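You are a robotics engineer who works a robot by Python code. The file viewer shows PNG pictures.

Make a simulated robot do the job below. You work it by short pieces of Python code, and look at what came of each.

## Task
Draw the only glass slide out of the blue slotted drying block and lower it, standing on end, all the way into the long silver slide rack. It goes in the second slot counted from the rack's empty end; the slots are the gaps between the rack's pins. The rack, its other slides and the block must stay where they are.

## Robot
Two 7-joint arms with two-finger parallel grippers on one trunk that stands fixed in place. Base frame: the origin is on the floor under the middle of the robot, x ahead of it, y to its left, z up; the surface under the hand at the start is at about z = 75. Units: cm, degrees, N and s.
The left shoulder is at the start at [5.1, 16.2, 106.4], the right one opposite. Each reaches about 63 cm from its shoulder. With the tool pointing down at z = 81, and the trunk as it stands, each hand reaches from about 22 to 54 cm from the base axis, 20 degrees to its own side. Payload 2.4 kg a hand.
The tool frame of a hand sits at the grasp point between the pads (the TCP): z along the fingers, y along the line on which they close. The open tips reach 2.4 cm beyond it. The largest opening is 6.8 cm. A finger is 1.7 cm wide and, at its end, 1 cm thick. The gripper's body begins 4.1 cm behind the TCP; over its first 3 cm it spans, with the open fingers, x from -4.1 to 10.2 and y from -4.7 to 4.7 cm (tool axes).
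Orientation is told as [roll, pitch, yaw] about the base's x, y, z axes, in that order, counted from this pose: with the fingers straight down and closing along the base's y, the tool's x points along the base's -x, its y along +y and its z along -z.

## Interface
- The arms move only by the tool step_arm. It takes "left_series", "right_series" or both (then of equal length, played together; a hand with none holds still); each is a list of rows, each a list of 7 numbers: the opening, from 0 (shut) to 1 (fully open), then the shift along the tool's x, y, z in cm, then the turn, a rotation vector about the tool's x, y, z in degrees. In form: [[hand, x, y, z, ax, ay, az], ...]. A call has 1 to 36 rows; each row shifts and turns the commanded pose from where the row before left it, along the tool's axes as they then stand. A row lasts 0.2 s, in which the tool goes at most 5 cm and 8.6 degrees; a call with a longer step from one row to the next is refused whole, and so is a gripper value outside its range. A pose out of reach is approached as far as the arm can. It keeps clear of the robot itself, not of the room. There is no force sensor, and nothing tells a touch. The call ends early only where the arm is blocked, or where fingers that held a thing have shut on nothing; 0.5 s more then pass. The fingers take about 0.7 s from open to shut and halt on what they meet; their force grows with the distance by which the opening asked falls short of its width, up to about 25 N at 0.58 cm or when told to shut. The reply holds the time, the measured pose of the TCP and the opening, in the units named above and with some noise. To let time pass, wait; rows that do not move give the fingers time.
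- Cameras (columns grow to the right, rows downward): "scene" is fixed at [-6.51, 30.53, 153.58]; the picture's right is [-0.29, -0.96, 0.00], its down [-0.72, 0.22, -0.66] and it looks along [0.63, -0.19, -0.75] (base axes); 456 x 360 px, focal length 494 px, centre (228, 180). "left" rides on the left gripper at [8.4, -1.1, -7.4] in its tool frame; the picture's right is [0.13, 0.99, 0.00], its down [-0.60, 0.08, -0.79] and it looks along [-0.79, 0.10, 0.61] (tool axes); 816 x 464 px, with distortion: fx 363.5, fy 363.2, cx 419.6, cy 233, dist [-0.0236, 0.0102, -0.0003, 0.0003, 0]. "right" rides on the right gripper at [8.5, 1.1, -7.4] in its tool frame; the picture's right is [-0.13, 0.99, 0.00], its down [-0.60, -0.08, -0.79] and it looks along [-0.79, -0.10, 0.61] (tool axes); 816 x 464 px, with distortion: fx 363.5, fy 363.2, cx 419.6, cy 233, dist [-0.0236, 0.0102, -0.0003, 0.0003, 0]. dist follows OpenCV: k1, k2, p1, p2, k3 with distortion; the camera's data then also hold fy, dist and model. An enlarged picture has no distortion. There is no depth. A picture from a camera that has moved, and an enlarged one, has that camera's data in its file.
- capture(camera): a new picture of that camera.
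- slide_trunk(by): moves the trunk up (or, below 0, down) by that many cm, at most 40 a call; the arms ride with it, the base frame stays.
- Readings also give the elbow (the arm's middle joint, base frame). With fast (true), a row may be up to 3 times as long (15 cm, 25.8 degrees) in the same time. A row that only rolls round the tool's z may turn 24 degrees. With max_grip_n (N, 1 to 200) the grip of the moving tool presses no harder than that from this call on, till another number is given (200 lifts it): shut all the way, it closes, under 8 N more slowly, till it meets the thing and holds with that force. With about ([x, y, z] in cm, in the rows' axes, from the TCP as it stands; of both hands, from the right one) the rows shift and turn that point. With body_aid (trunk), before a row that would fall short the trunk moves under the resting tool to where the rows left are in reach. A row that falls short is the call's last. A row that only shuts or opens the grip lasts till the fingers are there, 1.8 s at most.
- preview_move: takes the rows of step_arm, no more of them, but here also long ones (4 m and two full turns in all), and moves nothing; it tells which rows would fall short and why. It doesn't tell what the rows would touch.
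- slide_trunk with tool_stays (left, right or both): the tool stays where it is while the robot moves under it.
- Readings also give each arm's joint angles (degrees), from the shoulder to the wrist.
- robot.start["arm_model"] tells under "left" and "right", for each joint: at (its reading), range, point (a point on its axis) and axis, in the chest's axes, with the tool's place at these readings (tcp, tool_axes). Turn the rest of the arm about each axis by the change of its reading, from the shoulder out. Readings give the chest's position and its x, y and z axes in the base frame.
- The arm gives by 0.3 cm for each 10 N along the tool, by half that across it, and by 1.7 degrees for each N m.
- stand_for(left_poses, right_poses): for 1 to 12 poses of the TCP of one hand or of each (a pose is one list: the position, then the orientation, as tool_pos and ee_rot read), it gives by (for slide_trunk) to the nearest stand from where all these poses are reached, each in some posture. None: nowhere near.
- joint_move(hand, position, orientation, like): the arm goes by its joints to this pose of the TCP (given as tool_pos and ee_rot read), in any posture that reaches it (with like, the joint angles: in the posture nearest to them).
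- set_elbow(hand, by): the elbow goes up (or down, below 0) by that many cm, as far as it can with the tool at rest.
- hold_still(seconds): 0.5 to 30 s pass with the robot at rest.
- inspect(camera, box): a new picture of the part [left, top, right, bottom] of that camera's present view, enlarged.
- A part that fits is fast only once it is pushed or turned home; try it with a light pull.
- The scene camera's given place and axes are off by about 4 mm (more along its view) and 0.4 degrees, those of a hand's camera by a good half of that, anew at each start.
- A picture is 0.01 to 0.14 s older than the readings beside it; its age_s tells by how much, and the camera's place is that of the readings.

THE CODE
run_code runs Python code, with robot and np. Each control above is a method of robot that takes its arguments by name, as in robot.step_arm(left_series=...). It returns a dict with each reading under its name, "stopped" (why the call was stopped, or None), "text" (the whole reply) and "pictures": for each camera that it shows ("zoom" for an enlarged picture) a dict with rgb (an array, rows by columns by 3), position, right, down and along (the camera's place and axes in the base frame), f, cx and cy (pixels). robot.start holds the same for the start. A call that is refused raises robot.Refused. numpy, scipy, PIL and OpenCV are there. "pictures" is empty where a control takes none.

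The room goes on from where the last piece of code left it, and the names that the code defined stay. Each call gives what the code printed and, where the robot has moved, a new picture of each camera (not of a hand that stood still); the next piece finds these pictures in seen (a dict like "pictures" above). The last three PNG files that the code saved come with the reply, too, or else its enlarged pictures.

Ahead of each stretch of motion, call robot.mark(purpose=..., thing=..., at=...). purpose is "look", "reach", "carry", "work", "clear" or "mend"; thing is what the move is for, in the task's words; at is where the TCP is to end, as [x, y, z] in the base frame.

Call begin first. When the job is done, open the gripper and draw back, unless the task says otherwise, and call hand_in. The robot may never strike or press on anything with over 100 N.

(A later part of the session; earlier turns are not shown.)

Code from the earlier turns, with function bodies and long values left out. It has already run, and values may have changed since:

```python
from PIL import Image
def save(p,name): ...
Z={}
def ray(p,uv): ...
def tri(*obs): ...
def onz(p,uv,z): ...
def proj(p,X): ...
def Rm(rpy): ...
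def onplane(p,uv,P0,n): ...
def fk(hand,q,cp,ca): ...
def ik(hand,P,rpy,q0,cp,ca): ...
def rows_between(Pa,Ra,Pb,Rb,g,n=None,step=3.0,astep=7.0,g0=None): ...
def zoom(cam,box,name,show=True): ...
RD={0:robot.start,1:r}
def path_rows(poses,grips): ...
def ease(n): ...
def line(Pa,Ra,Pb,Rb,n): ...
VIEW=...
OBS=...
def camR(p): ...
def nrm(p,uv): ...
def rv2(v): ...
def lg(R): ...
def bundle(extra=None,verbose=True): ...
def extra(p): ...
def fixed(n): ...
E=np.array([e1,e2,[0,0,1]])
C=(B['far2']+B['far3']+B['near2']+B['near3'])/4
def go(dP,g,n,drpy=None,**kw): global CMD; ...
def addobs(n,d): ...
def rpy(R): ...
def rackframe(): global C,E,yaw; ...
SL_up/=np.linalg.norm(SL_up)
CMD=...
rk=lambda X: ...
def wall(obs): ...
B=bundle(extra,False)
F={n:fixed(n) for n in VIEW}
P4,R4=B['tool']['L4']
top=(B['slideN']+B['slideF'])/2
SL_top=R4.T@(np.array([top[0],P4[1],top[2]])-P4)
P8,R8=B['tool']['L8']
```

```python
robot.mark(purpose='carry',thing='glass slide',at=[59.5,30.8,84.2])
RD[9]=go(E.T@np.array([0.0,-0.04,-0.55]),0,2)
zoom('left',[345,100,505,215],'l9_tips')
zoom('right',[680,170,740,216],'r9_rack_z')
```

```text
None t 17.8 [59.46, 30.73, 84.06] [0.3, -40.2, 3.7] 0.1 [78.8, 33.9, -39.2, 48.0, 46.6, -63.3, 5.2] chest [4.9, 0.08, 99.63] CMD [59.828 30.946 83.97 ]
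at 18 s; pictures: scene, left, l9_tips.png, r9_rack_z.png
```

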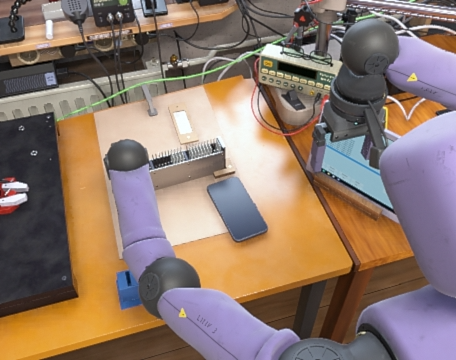

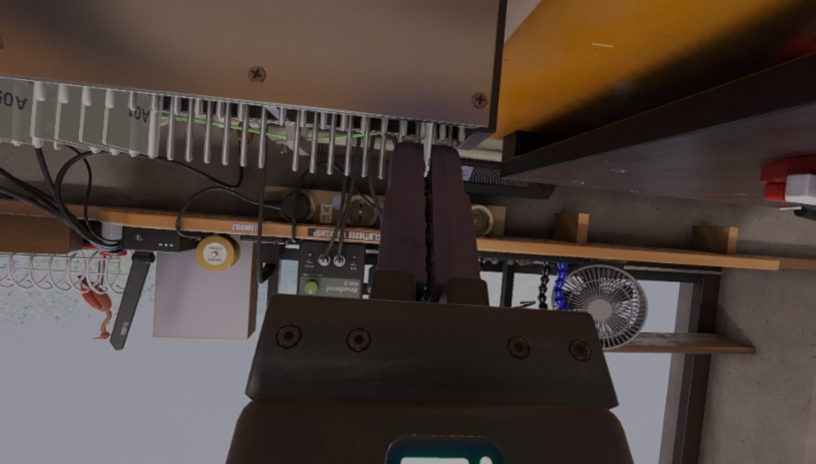

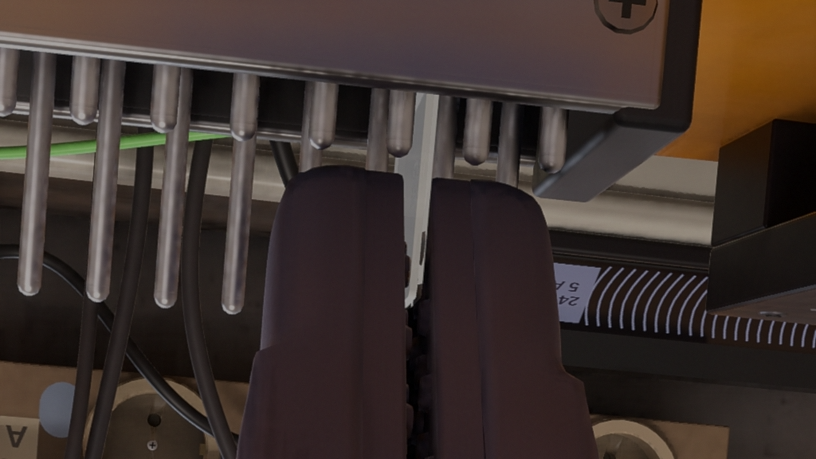

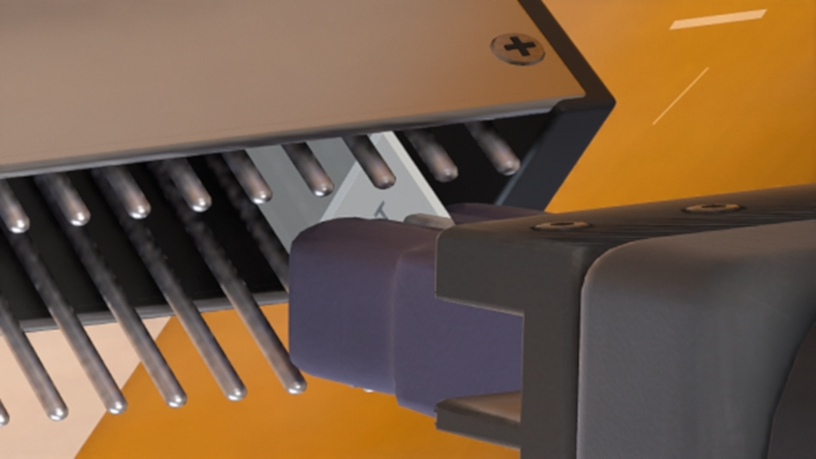

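```python
P,R=CMD
offs=[(0,0),(0,0),(-0.25,0.7),(-1.1,2.1),(-2.8,3.9),(-5.0,5.3),(-7.0,6.0),(-8.0,6.2)]
poses=[(P+E[0]*a+[0,0,b],R) for a,b in offs]
robot.mark(purpose='clear',thing='glass slide',at=[51.5,30.2,90.3])
r=robot.step_arm(left_series=path_rows(poses,[0.25]*7));RD[10]=r;CMD=poses[-1];print(r['text'])
zoom('left',[350,15,480,100],'l10_pins')
zoom('right',[590,140,745,230],'r10_all')
zoom('scene',[100,125,280,320],'s10')
```

```text
t: 20.4
left_tool_pos: [51.68, 30.35, 90.16]
left_ee_rot: [0.2, -40.1, 3.7]
left_grip_width: 1.71
left_joint angles: [71.1, 53.3, -35.6, 88.2, 53.2, -81.1, 22.4]
left_elbow: [20.96, 34.63, 93.54]
right_tool_pos: [35.13, 0.99, 103.67]
right_ee_rot: [0.0, 0.0, -0.2]
right_grip_width: 6.82
right_joint angles: [124.8, 9.9, -71.7, 78.3, -68.8, 115.3, -102.8]
right_elbow: [28.01, -17.84, 110.08]
left joints allow a turn about the tool's z of: [200.0, -240.0]
trunk travel left (down, up): [-20.9, 64.1]
chest position: [4.96, 0.2, 99.65]
chest axes: [[0.9831, -0.0003, -0.1831], [0.0, 1.0, -0.0018], [0.1831, 0.0018, 0.9831]]
at 20 s; pictures: scene, left, l10_pins.png, r10_all.png, s10.png
```

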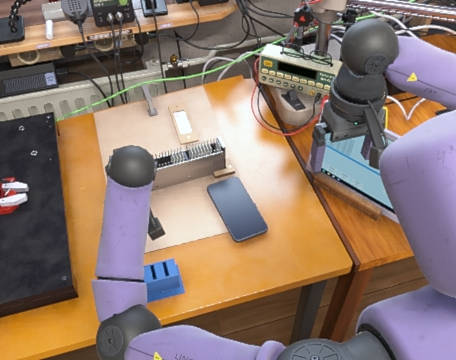

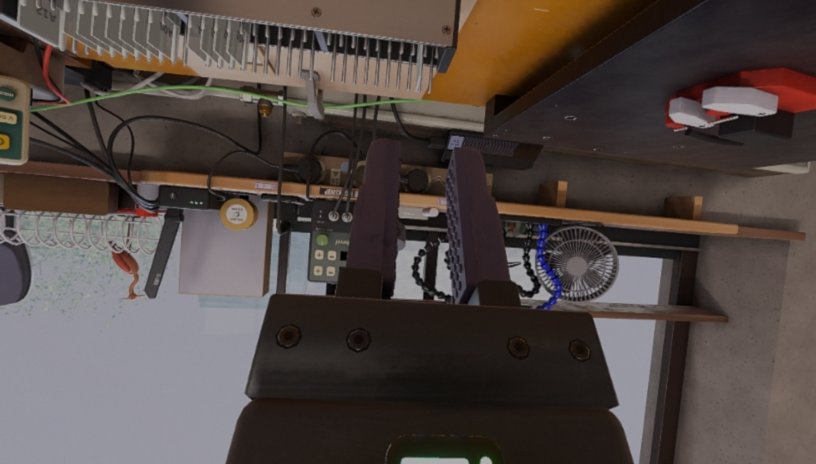

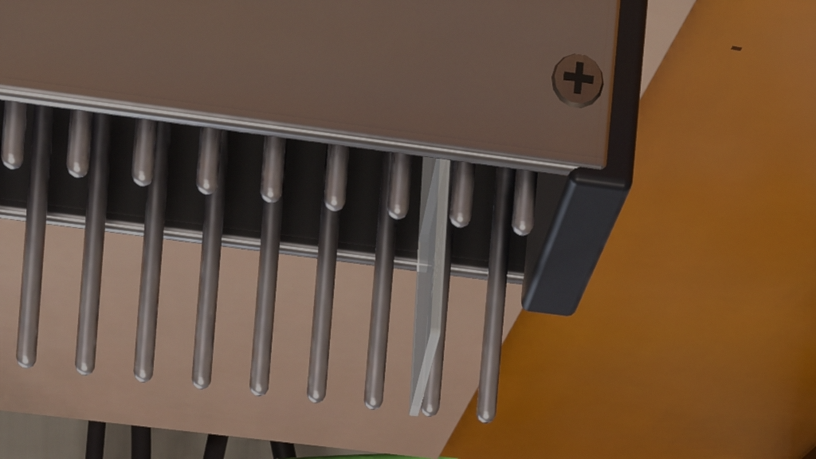

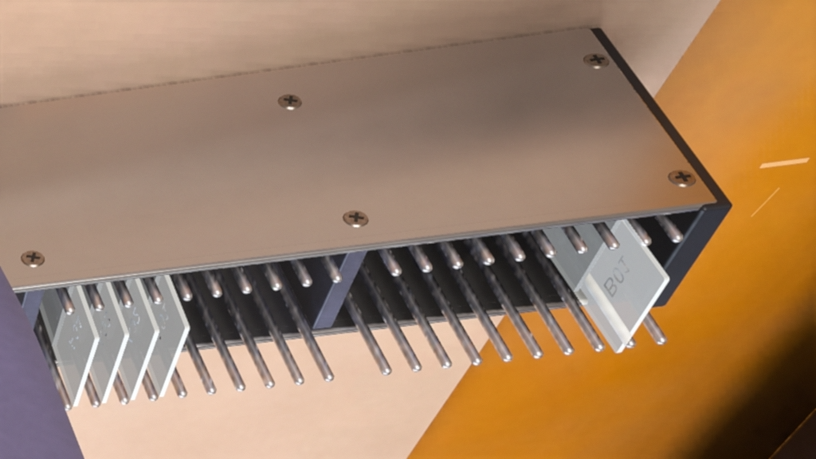

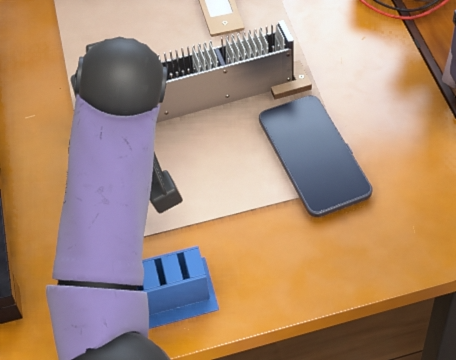

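```python
VIEW.update({'l10_pins':'L10','r10_all':'R10'})
addobs('l10_pins',{'scA_top':(578.5,78),'speck':(736.5,48),'far1':(486,412),'far3':(373.5,399),'far7':(143.5,372),'near1':(522,225),'near2':(459.5,217),'near3':(397,209),'near7':(142,175),'finN':(436,333),'finF':(414.5,415)})
addobs('r10_all',{'scA_top':(682,177.5),'scA_bot':(596.5,60.5),'scB_top':(356,218),'scB_bot':(290,101.5),'scC_top':(33,258),'finN':(667,279),'finF':(619,352)})
B=bundle(extra,False);rackframe();print(rk(B['finN']),rk(B['finF']))
a=zoom('scene',[110,240,200,315],'s_block_end');b=zoom('scene',[175,130,235,185],'s_rackR_end')
Image.fromarray(np.vstack([np.hstack([Z['s_block']['rgb'],a['rgb']]),np.hstack([Z['s_rackR']['rgb'],b['rgb']])])).save('cmp.png')
```

```text
slot centre [61.051 30.865  0.   ] yaw 3.6590295380370006
[-1.145  0.166 82.869] [ 1.316  0.175 82.863]
at 20 s; pictures: s_block_end.png, s_rackR_end.png, cmp.png
```

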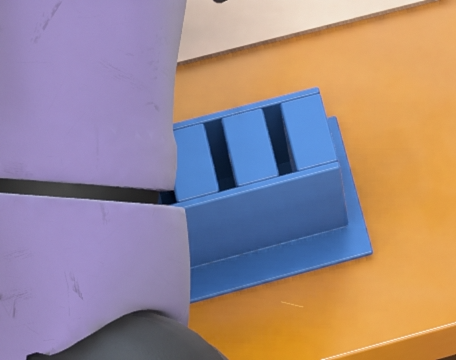

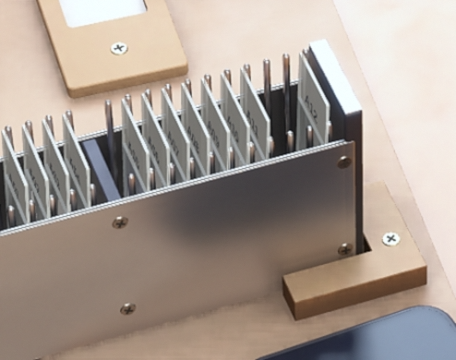

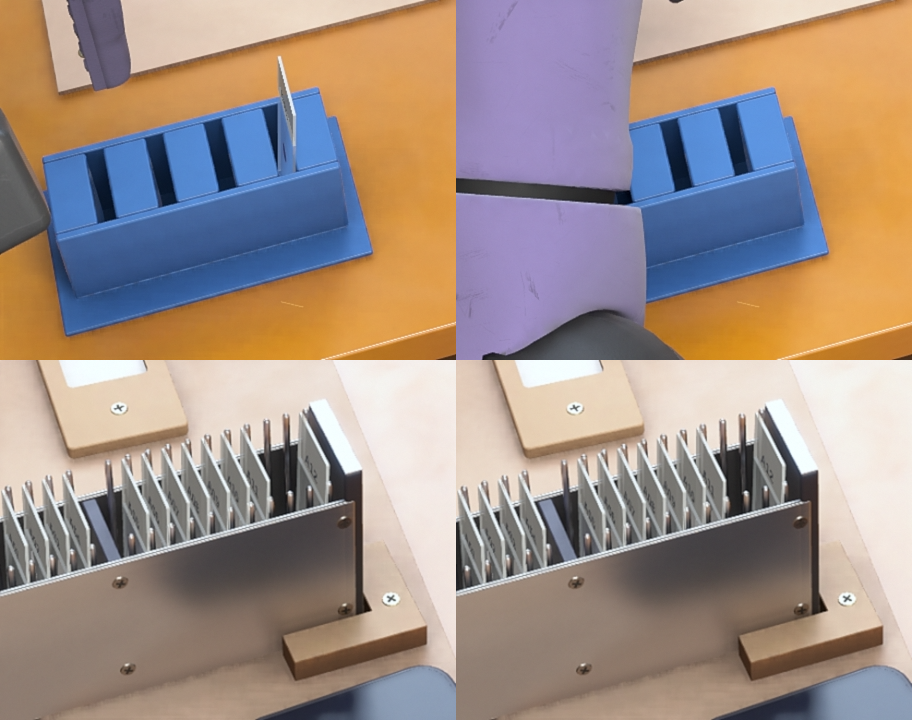

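Request:
hand_in()

```text
Handed in.
```

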